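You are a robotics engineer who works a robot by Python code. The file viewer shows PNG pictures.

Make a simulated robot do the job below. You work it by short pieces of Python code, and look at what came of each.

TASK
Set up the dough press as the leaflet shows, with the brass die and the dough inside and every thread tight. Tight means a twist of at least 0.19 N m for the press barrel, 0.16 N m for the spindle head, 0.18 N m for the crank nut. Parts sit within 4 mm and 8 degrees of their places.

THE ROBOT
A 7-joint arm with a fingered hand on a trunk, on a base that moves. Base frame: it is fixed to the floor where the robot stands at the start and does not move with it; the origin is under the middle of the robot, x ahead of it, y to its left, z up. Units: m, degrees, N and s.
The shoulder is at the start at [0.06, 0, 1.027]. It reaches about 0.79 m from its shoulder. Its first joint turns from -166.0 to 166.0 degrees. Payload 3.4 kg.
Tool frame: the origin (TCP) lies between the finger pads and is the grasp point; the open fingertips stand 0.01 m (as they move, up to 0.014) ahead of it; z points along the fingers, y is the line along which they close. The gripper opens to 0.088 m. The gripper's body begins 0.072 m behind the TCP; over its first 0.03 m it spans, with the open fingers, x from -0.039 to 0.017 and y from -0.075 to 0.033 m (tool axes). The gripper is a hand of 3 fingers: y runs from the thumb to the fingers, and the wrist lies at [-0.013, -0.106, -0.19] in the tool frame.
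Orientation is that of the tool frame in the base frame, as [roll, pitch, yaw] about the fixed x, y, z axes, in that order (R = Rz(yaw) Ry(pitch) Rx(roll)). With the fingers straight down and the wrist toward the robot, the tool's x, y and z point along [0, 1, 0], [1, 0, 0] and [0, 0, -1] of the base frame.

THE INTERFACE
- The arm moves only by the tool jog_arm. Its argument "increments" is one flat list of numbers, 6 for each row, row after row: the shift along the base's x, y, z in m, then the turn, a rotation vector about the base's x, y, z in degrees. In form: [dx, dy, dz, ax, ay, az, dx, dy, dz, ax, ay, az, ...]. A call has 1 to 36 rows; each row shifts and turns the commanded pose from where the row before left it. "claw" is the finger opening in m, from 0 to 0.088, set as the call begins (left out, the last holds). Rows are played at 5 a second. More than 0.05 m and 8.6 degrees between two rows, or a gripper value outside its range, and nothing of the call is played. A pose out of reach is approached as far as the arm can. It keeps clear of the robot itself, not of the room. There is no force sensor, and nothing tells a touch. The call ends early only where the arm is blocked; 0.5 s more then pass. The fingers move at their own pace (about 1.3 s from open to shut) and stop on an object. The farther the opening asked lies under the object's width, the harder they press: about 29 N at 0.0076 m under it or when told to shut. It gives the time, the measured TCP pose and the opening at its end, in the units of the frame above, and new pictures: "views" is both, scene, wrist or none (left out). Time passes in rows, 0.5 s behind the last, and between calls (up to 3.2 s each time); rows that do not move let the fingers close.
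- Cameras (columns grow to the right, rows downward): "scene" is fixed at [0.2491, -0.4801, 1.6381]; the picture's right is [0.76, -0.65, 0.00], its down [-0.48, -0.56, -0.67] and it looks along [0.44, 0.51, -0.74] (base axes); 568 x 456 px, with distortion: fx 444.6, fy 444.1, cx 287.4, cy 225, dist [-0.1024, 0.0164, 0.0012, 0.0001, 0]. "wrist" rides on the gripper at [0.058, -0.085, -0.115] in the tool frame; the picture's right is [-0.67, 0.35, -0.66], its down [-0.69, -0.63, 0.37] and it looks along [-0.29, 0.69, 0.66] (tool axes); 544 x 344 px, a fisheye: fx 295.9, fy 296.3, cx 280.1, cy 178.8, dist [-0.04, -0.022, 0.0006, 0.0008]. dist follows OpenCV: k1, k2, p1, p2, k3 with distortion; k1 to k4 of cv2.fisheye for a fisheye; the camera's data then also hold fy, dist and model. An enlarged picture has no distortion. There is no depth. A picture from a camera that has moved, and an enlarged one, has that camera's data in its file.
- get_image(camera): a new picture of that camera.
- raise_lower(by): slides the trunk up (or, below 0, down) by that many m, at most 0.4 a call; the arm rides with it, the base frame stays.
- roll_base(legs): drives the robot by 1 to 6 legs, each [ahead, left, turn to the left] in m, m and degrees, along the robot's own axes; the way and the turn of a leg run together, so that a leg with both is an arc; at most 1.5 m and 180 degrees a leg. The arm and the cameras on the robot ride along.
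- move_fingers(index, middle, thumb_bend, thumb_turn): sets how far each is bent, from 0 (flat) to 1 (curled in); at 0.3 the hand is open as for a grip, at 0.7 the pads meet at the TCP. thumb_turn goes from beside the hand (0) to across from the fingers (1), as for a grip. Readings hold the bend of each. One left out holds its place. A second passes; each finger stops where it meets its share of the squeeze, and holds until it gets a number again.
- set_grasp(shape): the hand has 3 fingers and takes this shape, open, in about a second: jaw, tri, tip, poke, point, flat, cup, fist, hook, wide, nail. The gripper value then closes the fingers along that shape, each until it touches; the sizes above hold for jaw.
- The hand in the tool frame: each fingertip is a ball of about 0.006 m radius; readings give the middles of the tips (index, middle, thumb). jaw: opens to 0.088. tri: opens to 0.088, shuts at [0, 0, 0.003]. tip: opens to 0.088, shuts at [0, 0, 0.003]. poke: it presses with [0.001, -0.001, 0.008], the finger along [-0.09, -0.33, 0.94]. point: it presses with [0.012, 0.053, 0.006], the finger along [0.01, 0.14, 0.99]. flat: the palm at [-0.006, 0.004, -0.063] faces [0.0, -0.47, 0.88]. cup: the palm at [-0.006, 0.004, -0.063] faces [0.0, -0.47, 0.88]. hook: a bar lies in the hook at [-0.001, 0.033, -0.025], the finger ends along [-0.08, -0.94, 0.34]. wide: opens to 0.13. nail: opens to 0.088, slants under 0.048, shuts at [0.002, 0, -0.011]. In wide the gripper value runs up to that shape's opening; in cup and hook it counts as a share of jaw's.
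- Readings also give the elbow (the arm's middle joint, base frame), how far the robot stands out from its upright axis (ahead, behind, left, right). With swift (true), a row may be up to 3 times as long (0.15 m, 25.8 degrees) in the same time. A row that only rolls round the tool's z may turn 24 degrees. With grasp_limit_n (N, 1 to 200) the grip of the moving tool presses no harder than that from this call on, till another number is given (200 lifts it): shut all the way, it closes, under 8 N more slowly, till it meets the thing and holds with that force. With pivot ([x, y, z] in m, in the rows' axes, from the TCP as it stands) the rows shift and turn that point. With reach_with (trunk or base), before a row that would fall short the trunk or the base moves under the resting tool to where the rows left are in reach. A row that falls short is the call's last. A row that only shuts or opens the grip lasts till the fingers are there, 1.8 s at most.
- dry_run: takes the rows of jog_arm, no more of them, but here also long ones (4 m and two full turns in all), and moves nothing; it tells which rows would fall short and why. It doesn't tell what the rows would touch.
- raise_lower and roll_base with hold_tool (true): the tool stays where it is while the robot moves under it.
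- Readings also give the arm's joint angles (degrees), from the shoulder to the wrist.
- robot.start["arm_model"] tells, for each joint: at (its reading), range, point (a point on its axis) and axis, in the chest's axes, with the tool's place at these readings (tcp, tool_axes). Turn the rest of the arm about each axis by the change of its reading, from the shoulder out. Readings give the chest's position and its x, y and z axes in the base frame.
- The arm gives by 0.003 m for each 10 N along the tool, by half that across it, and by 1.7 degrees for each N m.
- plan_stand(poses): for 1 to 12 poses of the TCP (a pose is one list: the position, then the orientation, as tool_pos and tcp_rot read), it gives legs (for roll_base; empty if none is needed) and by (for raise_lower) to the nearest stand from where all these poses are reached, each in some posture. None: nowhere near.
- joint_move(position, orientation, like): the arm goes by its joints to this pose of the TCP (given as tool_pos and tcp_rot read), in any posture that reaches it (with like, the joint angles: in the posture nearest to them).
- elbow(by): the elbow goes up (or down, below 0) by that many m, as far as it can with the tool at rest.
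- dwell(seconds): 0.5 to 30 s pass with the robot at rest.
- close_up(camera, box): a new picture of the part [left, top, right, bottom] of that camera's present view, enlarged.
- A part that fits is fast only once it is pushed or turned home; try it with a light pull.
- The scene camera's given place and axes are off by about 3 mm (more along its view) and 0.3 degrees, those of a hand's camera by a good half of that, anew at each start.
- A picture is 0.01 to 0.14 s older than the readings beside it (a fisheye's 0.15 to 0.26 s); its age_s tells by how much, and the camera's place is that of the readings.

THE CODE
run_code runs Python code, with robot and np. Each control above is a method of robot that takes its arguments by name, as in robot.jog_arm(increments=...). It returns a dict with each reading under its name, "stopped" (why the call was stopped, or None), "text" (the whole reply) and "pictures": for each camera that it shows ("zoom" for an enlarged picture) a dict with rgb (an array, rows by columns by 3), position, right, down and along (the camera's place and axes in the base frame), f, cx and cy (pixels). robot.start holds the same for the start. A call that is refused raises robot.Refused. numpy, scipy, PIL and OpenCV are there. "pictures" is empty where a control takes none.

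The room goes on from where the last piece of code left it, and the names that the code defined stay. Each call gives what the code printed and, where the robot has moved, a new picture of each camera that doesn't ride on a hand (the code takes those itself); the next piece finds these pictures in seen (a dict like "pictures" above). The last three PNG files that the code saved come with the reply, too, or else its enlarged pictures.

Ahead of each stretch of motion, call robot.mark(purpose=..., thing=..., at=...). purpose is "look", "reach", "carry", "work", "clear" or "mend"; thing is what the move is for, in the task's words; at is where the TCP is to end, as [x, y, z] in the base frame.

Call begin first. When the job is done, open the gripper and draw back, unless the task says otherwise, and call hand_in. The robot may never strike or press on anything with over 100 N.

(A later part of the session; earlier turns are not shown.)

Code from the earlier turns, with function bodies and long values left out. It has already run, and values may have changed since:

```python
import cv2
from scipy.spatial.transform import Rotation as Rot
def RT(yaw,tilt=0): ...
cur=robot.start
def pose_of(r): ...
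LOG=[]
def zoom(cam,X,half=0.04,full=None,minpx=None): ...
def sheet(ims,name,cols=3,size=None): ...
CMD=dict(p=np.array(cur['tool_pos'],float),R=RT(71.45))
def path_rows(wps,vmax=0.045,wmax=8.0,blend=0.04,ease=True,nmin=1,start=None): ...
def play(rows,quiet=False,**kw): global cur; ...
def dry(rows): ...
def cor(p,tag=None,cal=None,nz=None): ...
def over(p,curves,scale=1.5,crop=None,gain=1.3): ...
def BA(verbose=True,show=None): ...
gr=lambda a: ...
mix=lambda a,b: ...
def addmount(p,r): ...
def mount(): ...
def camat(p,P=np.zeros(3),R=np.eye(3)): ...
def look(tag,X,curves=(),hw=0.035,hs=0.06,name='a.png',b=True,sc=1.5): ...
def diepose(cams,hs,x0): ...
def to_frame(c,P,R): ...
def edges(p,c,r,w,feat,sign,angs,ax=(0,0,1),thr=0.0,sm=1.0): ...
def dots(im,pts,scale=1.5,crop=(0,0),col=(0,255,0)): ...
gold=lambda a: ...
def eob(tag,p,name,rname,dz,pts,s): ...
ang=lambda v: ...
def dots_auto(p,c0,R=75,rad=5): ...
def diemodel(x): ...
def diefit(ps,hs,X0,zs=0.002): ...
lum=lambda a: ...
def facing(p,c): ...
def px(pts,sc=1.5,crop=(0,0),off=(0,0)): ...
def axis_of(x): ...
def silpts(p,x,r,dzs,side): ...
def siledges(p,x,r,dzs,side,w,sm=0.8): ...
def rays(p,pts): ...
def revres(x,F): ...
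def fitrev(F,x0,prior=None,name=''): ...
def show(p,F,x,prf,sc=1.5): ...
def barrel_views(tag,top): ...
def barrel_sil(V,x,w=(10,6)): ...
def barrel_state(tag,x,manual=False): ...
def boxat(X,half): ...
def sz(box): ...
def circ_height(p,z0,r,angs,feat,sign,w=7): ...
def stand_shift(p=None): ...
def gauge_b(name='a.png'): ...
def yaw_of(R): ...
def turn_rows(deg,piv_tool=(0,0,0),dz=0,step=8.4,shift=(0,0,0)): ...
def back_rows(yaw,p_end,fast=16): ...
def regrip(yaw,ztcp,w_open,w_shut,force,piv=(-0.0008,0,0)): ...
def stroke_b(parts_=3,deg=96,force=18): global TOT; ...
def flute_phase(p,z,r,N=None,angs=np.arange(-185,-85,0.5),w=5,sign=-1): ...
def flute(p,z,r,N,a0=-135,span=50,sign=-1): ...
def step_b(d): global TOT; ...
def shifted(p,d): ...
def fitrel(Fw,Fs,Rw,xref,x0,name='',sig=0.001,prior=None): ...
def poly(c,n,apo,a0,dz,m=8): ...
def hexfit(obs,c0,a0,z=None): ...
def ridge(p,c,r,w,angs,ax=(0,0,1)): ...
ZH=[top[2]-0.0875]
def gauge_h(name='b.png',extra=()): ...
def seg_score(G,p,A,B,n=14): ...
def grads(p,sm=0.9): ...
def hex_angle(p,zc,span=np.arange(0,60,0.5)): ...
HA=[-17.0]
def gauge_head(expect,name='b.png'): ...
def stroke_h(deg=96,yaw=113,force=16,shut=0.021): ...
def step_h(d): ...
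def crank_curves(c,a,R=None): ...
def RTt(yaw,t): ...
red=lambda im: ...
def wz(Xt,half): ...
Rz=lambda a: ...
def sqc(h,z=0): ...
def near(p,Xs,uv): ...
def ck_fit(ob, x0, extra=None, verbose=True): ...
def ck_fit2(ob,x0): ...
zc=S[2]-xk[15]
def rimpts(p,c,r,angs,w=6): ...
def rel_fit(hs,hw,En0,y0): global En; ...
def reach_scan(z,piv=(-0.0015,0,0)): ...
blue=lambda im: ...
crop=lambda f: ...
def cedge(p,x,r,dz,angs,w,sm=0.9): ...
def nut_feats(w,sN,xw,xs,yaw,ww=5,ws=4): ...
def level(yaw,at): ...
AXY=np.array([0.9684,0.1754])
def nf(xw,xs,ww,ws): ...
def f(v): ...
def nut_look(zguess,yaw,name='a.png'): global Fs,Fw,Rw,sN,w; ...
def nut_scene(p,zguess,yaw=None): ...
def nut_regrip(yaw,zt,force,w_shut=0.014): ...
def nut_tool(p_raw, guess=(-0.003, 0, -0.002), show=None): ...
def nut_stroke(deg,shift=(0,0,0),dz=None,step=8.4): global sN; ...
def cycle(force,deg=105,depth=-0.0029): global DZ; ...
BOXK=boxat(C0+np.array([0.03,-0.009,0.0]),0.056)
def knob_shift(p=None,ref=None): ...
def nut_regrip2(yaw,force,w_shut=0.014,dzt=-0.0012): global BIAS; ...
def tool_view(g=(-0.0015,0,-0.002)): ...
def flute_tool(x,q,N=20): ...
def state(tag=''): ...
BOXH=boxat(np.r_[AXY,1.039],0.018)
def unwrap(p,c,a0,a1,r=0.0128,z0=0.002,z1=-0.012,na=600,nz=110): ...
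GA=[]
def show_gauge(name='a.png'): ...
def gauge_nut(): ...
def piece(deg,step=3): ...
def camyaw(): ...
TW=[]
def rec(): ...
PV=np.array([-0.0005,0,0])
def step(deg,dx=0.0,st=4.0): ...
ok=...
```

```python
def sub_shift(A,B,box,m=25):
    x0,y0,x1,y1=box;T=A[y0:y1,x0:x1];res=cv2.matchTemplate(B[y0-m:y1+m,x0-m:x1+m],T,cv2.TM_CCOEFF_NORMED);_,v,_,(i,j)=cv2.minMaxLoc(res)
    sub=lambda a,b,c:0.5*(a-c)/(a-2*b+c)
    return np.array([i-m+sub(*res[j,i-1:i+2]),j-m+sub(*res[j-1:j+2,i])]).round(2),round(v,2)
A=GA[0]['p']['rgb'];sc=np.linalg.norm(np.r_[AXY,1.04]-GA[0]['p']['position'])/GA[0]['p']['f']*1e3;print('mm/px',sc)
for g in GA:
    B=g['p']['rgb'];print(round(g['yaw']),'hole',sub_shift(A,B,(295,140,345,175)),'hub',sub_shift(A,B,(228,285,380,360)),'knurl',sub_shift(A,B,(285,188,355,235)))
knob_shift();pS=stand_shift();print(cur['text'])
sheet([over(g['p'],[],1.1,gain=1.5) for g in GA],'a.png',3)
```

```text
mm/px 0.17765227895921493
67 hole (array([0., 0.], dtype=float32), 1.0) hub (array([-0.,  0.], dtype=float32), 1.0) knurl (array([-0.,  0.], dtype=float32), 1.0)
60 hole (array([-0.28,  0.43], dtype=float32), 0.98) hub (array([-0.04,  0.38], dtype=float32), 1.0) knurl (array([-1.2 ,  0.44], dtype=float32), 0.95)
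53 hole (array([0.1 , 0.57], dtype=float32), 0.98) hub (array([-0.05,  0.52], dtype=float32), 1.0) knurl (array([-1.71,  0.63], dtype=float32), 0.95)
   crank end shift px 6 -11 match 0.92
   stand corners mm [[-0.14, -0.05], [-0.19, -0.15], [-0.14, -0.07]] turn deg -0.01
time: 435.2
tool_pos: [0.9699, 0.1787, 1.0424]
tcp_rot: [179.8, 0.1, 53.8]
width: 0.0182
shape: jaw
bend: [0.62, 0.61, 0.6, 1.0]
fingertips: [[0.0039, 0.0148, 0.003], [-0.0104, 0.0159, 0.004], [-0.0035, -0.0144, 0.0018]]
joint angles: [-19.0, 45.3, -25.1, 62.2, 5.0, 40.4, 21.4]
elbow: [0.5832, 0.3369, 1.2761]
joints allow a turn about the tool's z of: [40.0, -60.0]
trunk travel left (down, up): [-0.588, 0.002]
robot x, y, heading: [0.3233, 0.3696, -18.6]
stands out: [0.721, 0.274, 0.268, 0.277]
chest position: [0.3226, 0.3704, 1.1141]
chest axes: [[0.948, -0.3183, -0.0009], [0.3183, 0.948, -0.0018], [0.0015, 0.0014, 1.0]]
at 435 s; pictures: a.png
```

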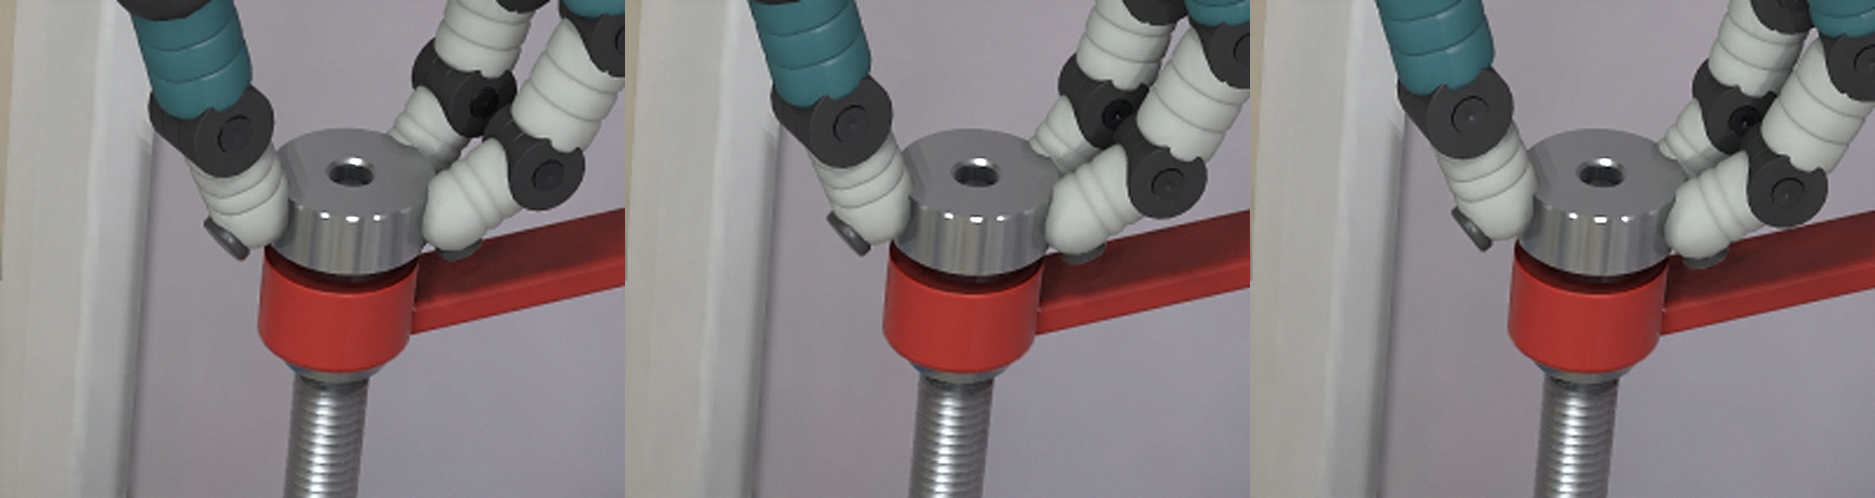

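```python
ok=step(6,st=3)
for g in GA[-2:]:
    B=g['p']['rgb'];print(round(g['yaw']),'hole',sub_shift(A,B,(295,140,345,175)),'hub',sub_shift(A,B,(228,285,380,360)),'knurl',sub_shift(A,B,(285,188,345,235),6))
knob_shift();show_gauge()
```

```text
meas-cmd mm [0.5 3.1 2.7] deg [-0.28 -0.15  0.7 ] w 0.0178 t 436.3
   nut top in tool mm [-1.7 -0.7 -3.1]
   yaw 47.0 cam lag 0.78 lag 0.70 [[0.0053, 0.0153, 0.0027], [-0.0104, 0.0159, 0.004], [-0.0034, -0.0147, 0.0018]] [-21.8, 47.1, -28.9, 60.4, 3.5, 43.0, 29.3]
53 hole (array([0.1 , 0.57], dtype=float32), 0.98) hub (array([-0.05,  0.52], dtype=float32), 1.0) knurl (array([-1.73,  0.62], dtype=float32), 0.95)
Traceback (most recent call last):
  File "code160", line 3, in <module>
    B=g['p']['rgb'];print(round(g['yaw']),'hole',sub_shift(A,B,(295,140,345,175)),'hub',sub_shift(A,B,(228,285,380,360)),'knurl',sub_shift(A,B,(285,188,345,235),6))
                                                                                                                                 ~~~~~~~~~^^^^^^^^^^^^^^^^^^^^^^^^^
  File "code159", line 4, in sub_shift
    return np.array([i-m+sub(*res[j,i-1:i+2]),j-m+sub(*res[j-1:j+2,i])]).round(2),round(v,2)
                         ~~~^^^^^^^^^^^^^^^^^
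TypeError: sub_shift.<locals>.<lambda>() missing 3 required positional arguments: 'a', 'b', and 'c'
at 436 s; pictures: scene, 960_zoom.png, 962_zoom.png
```

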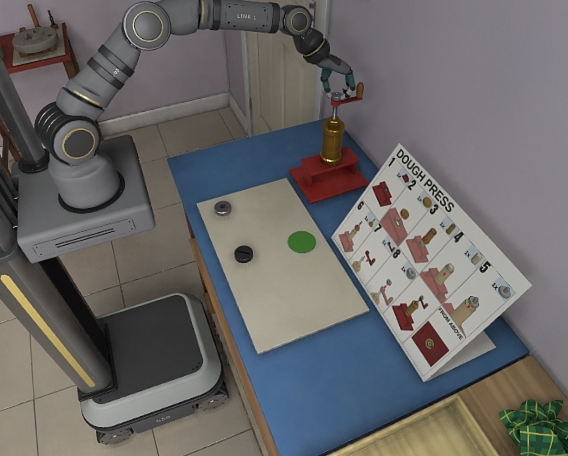

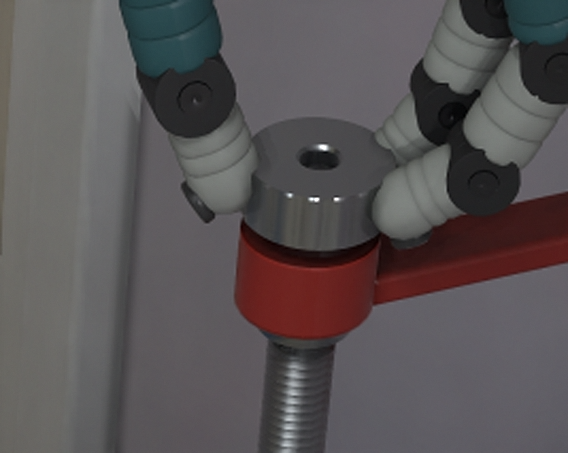

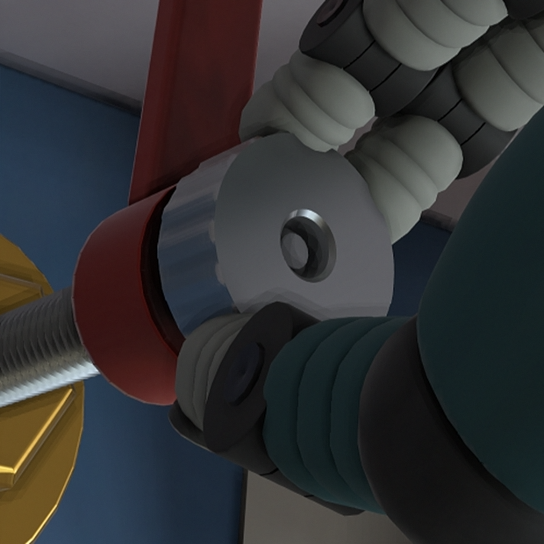

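```python
knob_shift();show_gauge()
```

```text
crank end shift px 6 -11 match 0.92
at 436 s; pictures: a.png
```

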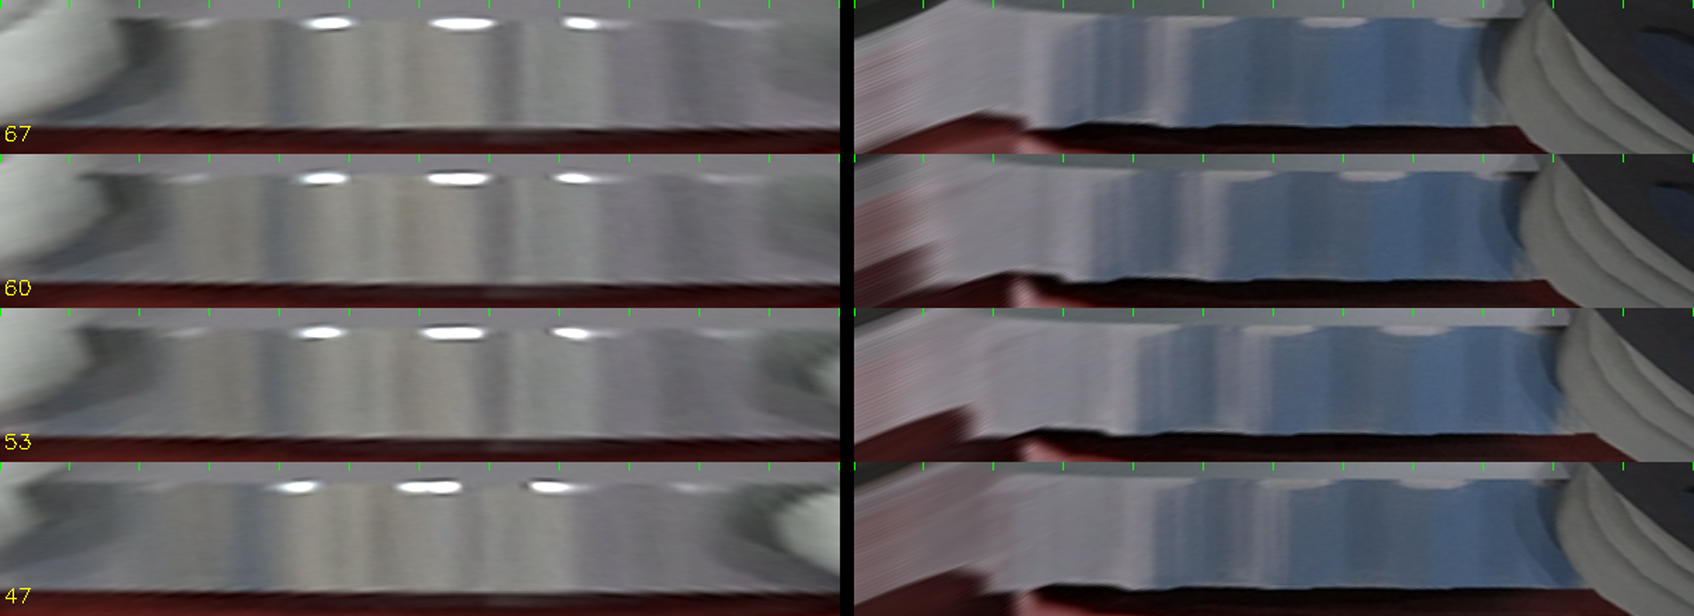

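```python
ok=step(6,st=3)
l1=TW[-1][1];P1=pose_of(cur)[0];f1=robot.get_image(camera='wrist')['pictures']['wrist']
robot.mark(purpose='clear',thing='crank nut',at=[float(v) for v in P1])
play([[0]*6],claw=0.04,quiet=True)
rec();f2=robot.get_image(camera='wrist')['pictures']['wrist']
print('spring-back deg %.2f'%(l1-TW[-1][1]),'shift mm',((pose_of(cur)[0]-P1)*1e3).round(1),((f2['position']-f1['position'])*1e3).round(1))
knob_shift();show_gauge()
```

```text
meas-cmd mm [0.8 1.5 2.9] deg [ 0.06 -0.22  0.7 ] w 0.0178 t 437.1
   nut top in tool mm [-0.5 -0.6 -3.2]
   yaw 41.0 cam lag 0.73 lag 0.70 [[0.0056, 0.0146, 0.0025], [-0.0098, 0.0153, 0.0031], [-0.0021, -0.0155, 0.0017]] [-23.5, 49.3, -31.9, 57.7, 2.8, 46.5, 36.5]
   meas-cmd mm [-2.4 -1.   2.1] deg [ 0.01  0.14 -0.  ] w 0.0401 t 438.5
   nut top in tool mm [ 1.4 -5.5 -9.2]
   yaw 41.0 cam lag 0.07 lag 0.00 [[0.0054, 0.0254, 0.003], [-0.009, 0.0264, 0.0026], [0.0003, -0.0282, 0.0019]] [-23.6, 49.4, -32.2, 57.7, 2.6, 46.9, 37.1]
spring-back deg 0.66 shift mm [-3.2 -2.5 -0.8] [-2.2 -2.2 -0.4]
   crank end shift px 5 -12 match 0.90
at 439 s; pictures: scene, a.png
```

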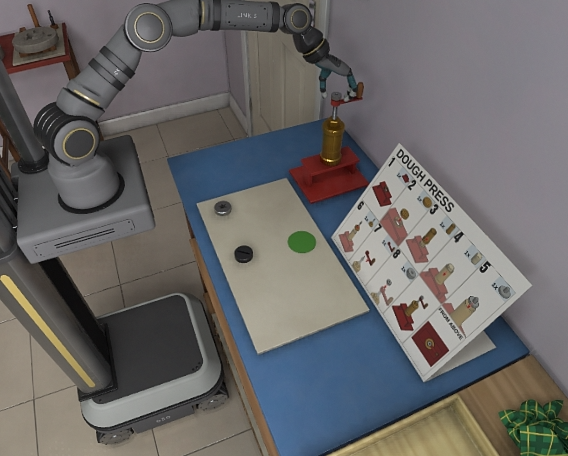

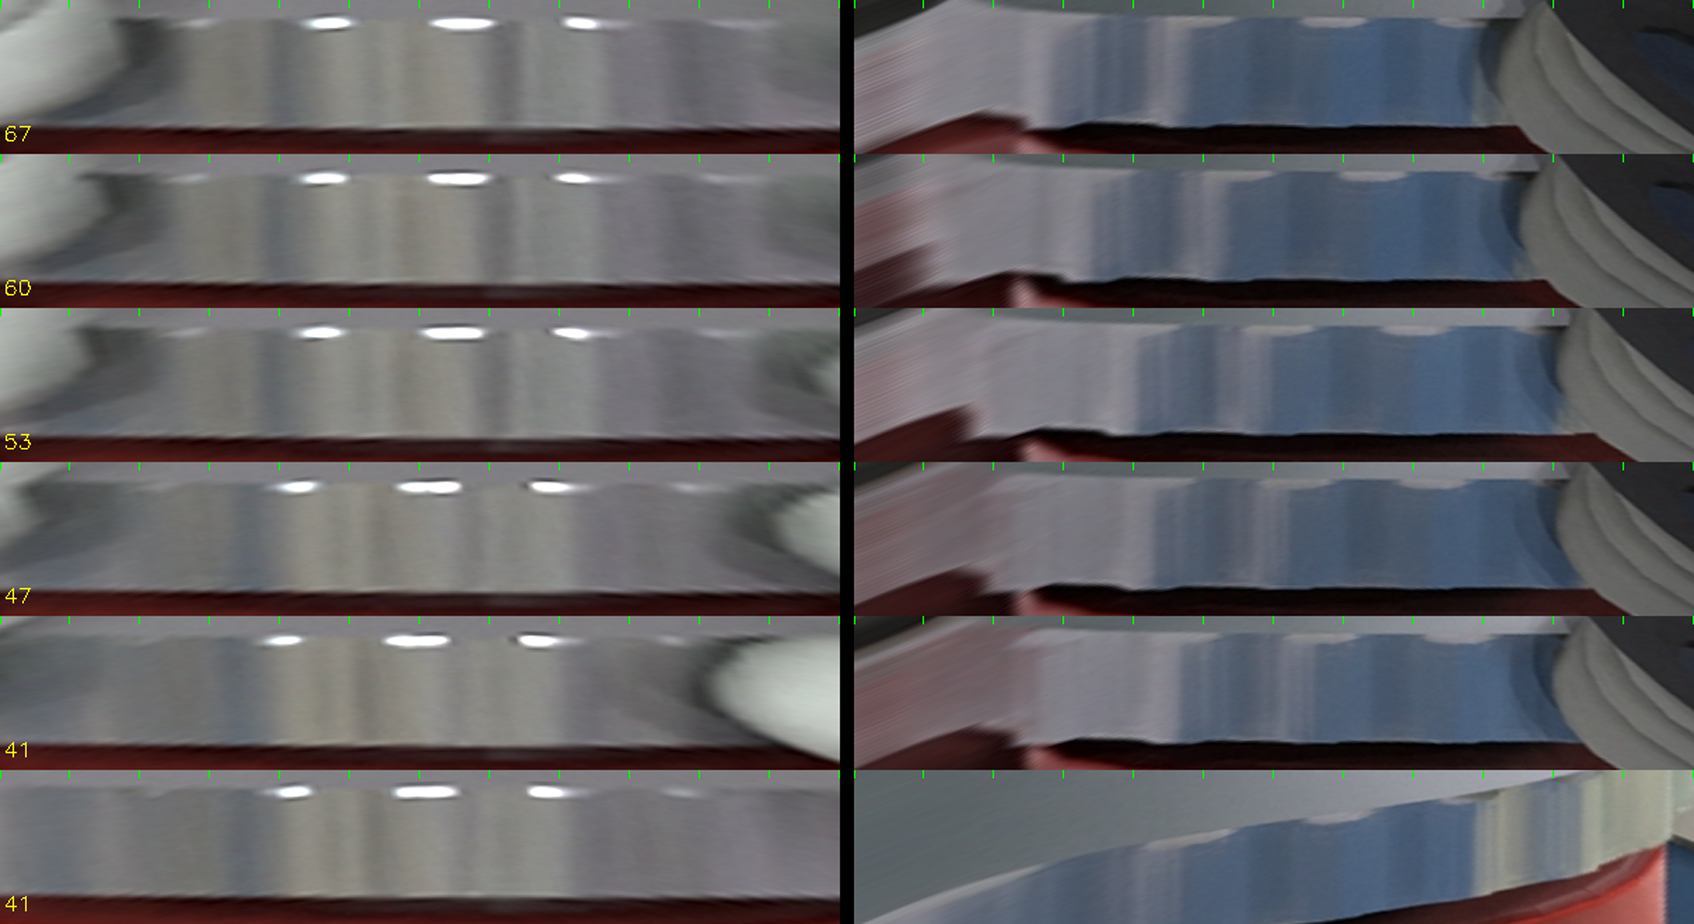

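```python
p0=CMD['p'].copy()
wps=[(p0+np.array([-0.002,0,0.04]),RT(48)),(np.array([0.80,0.22,1.10]),RT(65))]
rows=path_rows(wps,vmax=0.035,blend=0.018);r=dry(rows);print((np.cumsum(np.array(rows)[:,:3],axis=0)[:4]*1e3).round(1))
if 'every row' in r['text']:
    robot.mark(purpose='clear',thing='crank nut',at=[0.80,0.22,1.10])
    play(rows,claw=0.044)
    a=sz(boxat(np.r_[AXY,0.92]+[0.01,0,0],0.17));b=sz(BOXK);c=sz(BOXH)
    cv=crank_curves(np.r_[AXY,zc+0.0138],-17.5)
    d=cor(zoom('wrist',np.r_[AXY,0.96],0.13))
    sheet([over(a,[]),over(b,cv),over(c,[],gain=1.5),over(d,[],1.25)],'a.png',2)
    stand_shift();knob_shift()
```

```text
9 every row is in reach
[[ -0.5   0.   10.6]
 [ -2.8   0.3  30.5]
 [-23.    5.6  42.5]
 [-52.   13.4  46. ]]
{'time': 440.9, 'tool_pos': [0.799, 0.22, 1.1012], 'tcp_rot': [180.0, -0.1, 64.9], 'width': 0.0433, 'bend': [0.5, 0.5, 0.5, 1.0], 'fingertips': [[0.0048, 0.0275, 0.0027], [-0.0091, 0.0279, 0.0031], [-0.0004, -0.0273, 0.0021]], 'joint angles': [-30.3, -0.3, -28.6, 112.2, -9.5, 31.7, 14.8], 'stopped': None}
   meas-cmd mm [-1.   0.   1.2] deg [ 0.09 -0.04 -0.1 ] w 0.0433 t 440.9
   stand corners mm [[-0.13, -0.05], [-0.19, -0.11], [-0.15, -0.07]] turn deg -0.01
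   crank end shift px 5 -12 match 0.93
at 441 s; pictures: scene, a.png
```

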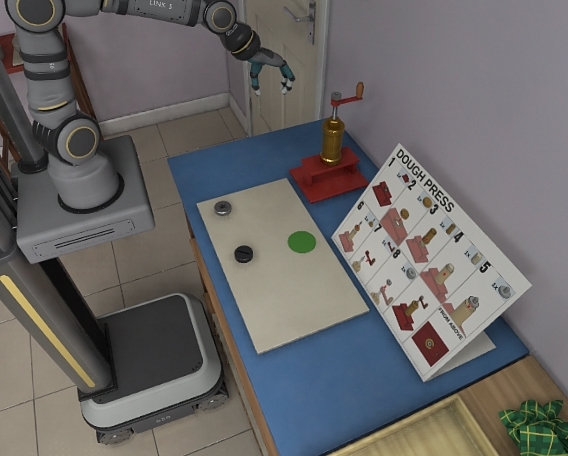

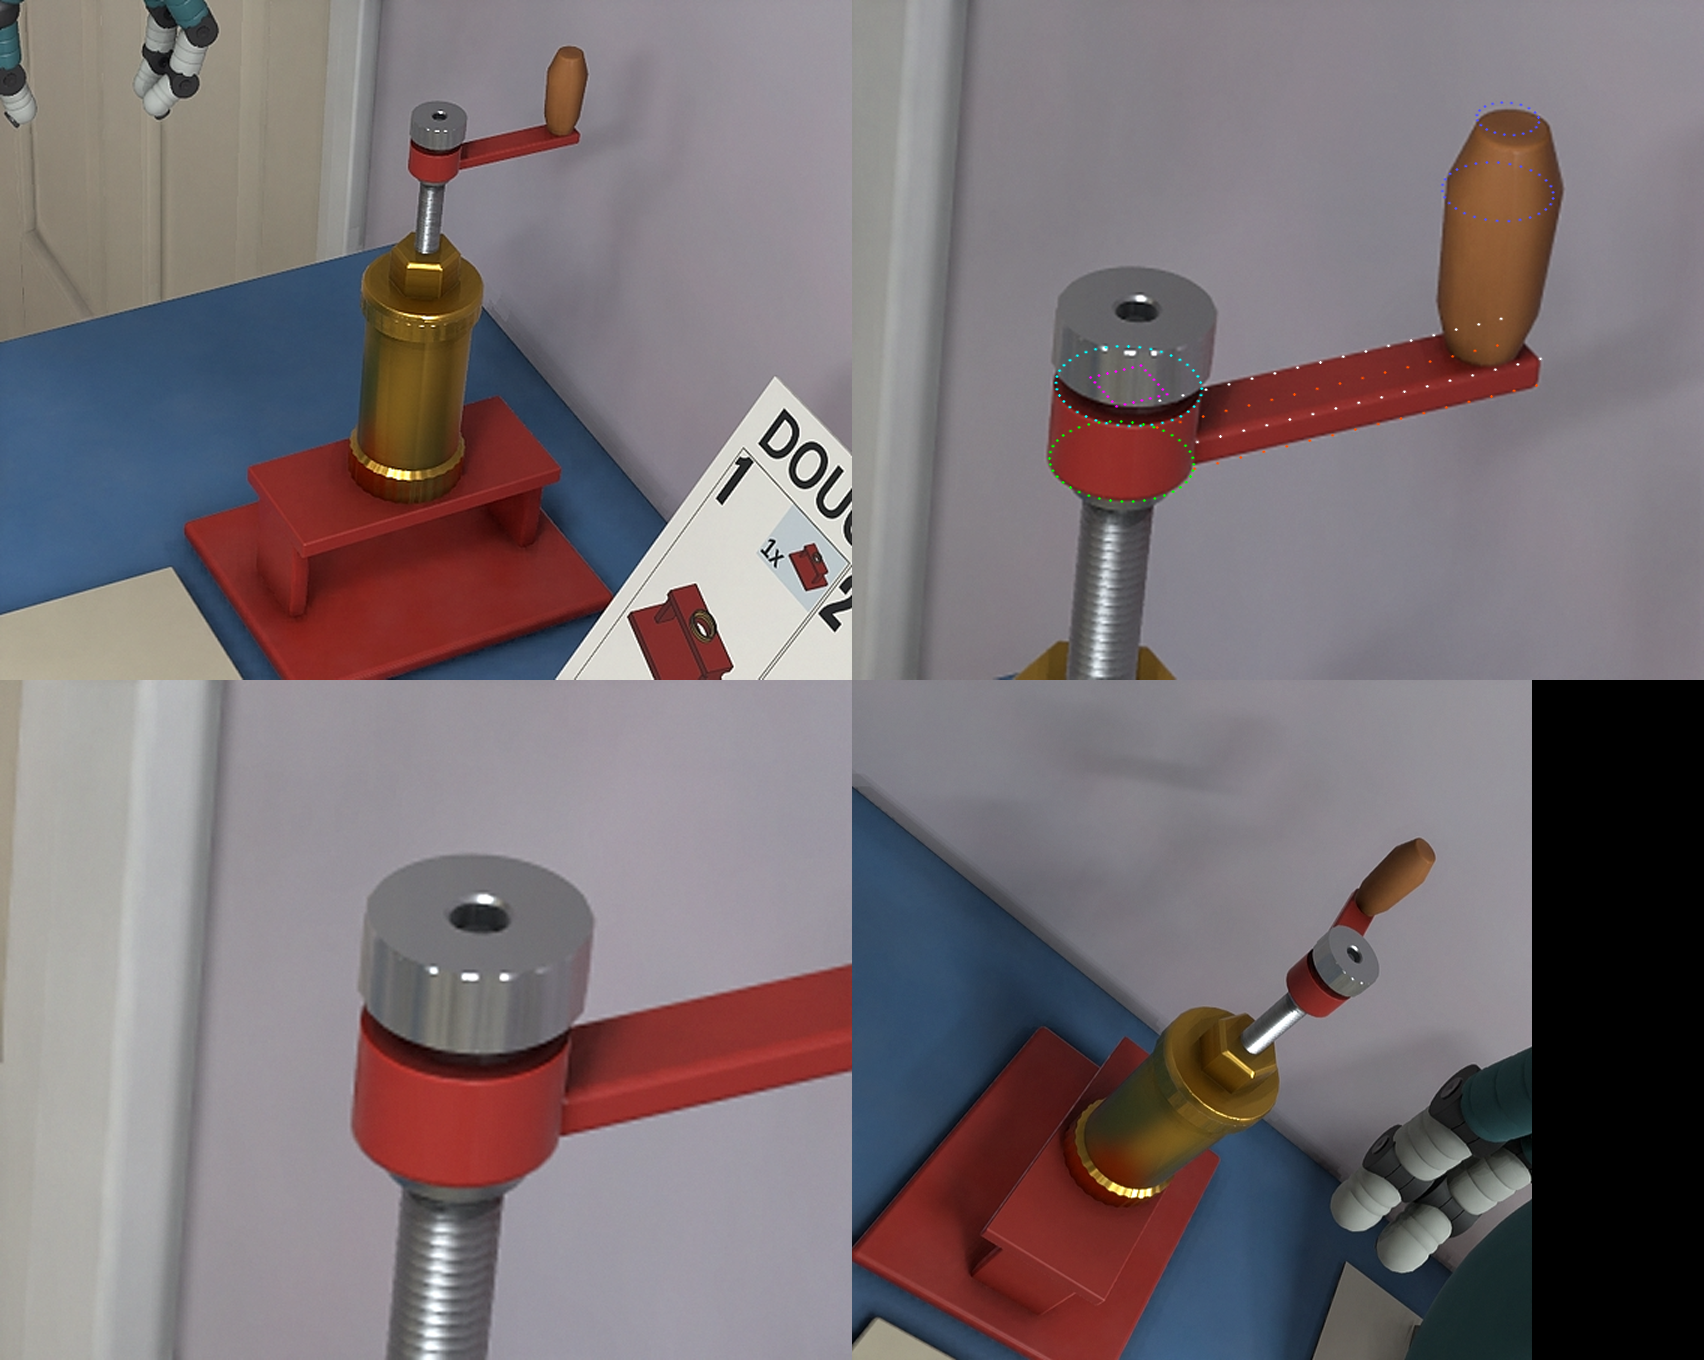

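```python
gauge_head(0,'b.png')
s0=robot.start['pictures']['scene'];s1=robot.get_image(camera='scene')['pictures']['scene']
cr=lambda p:cv2.resize(p['rgb'][70:400,160:545],None,fx=2.2,fy=2.2,interpolation=cv2.INTER_CUBIC)
sheet([cr(s0),cr(s1)],'a.png',2)
```

```text
cap z 0.95378 (change -0.10 mm), bottom below rim 10.0 mm
   head turned 0.5 of 0; total 900; square at -17.5
at 441 s; pictures: b.png, a.png
```

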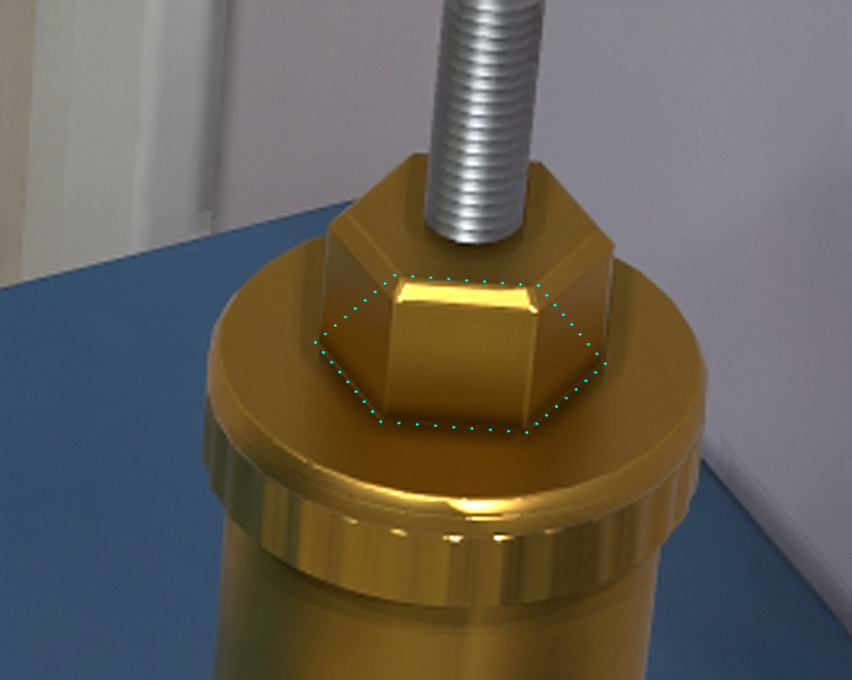

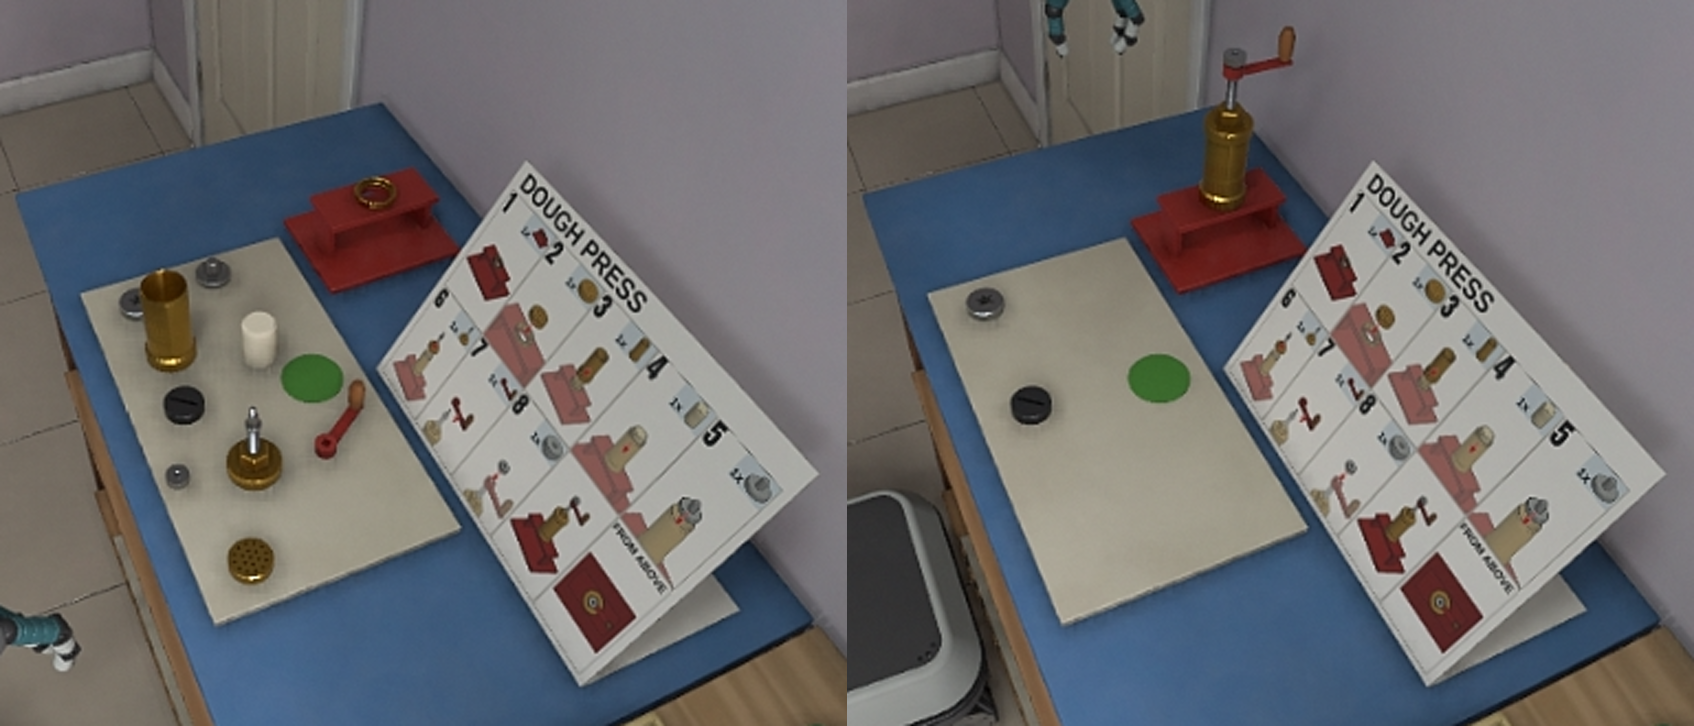

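Request:
hand_in()

```text
Handed in.
```

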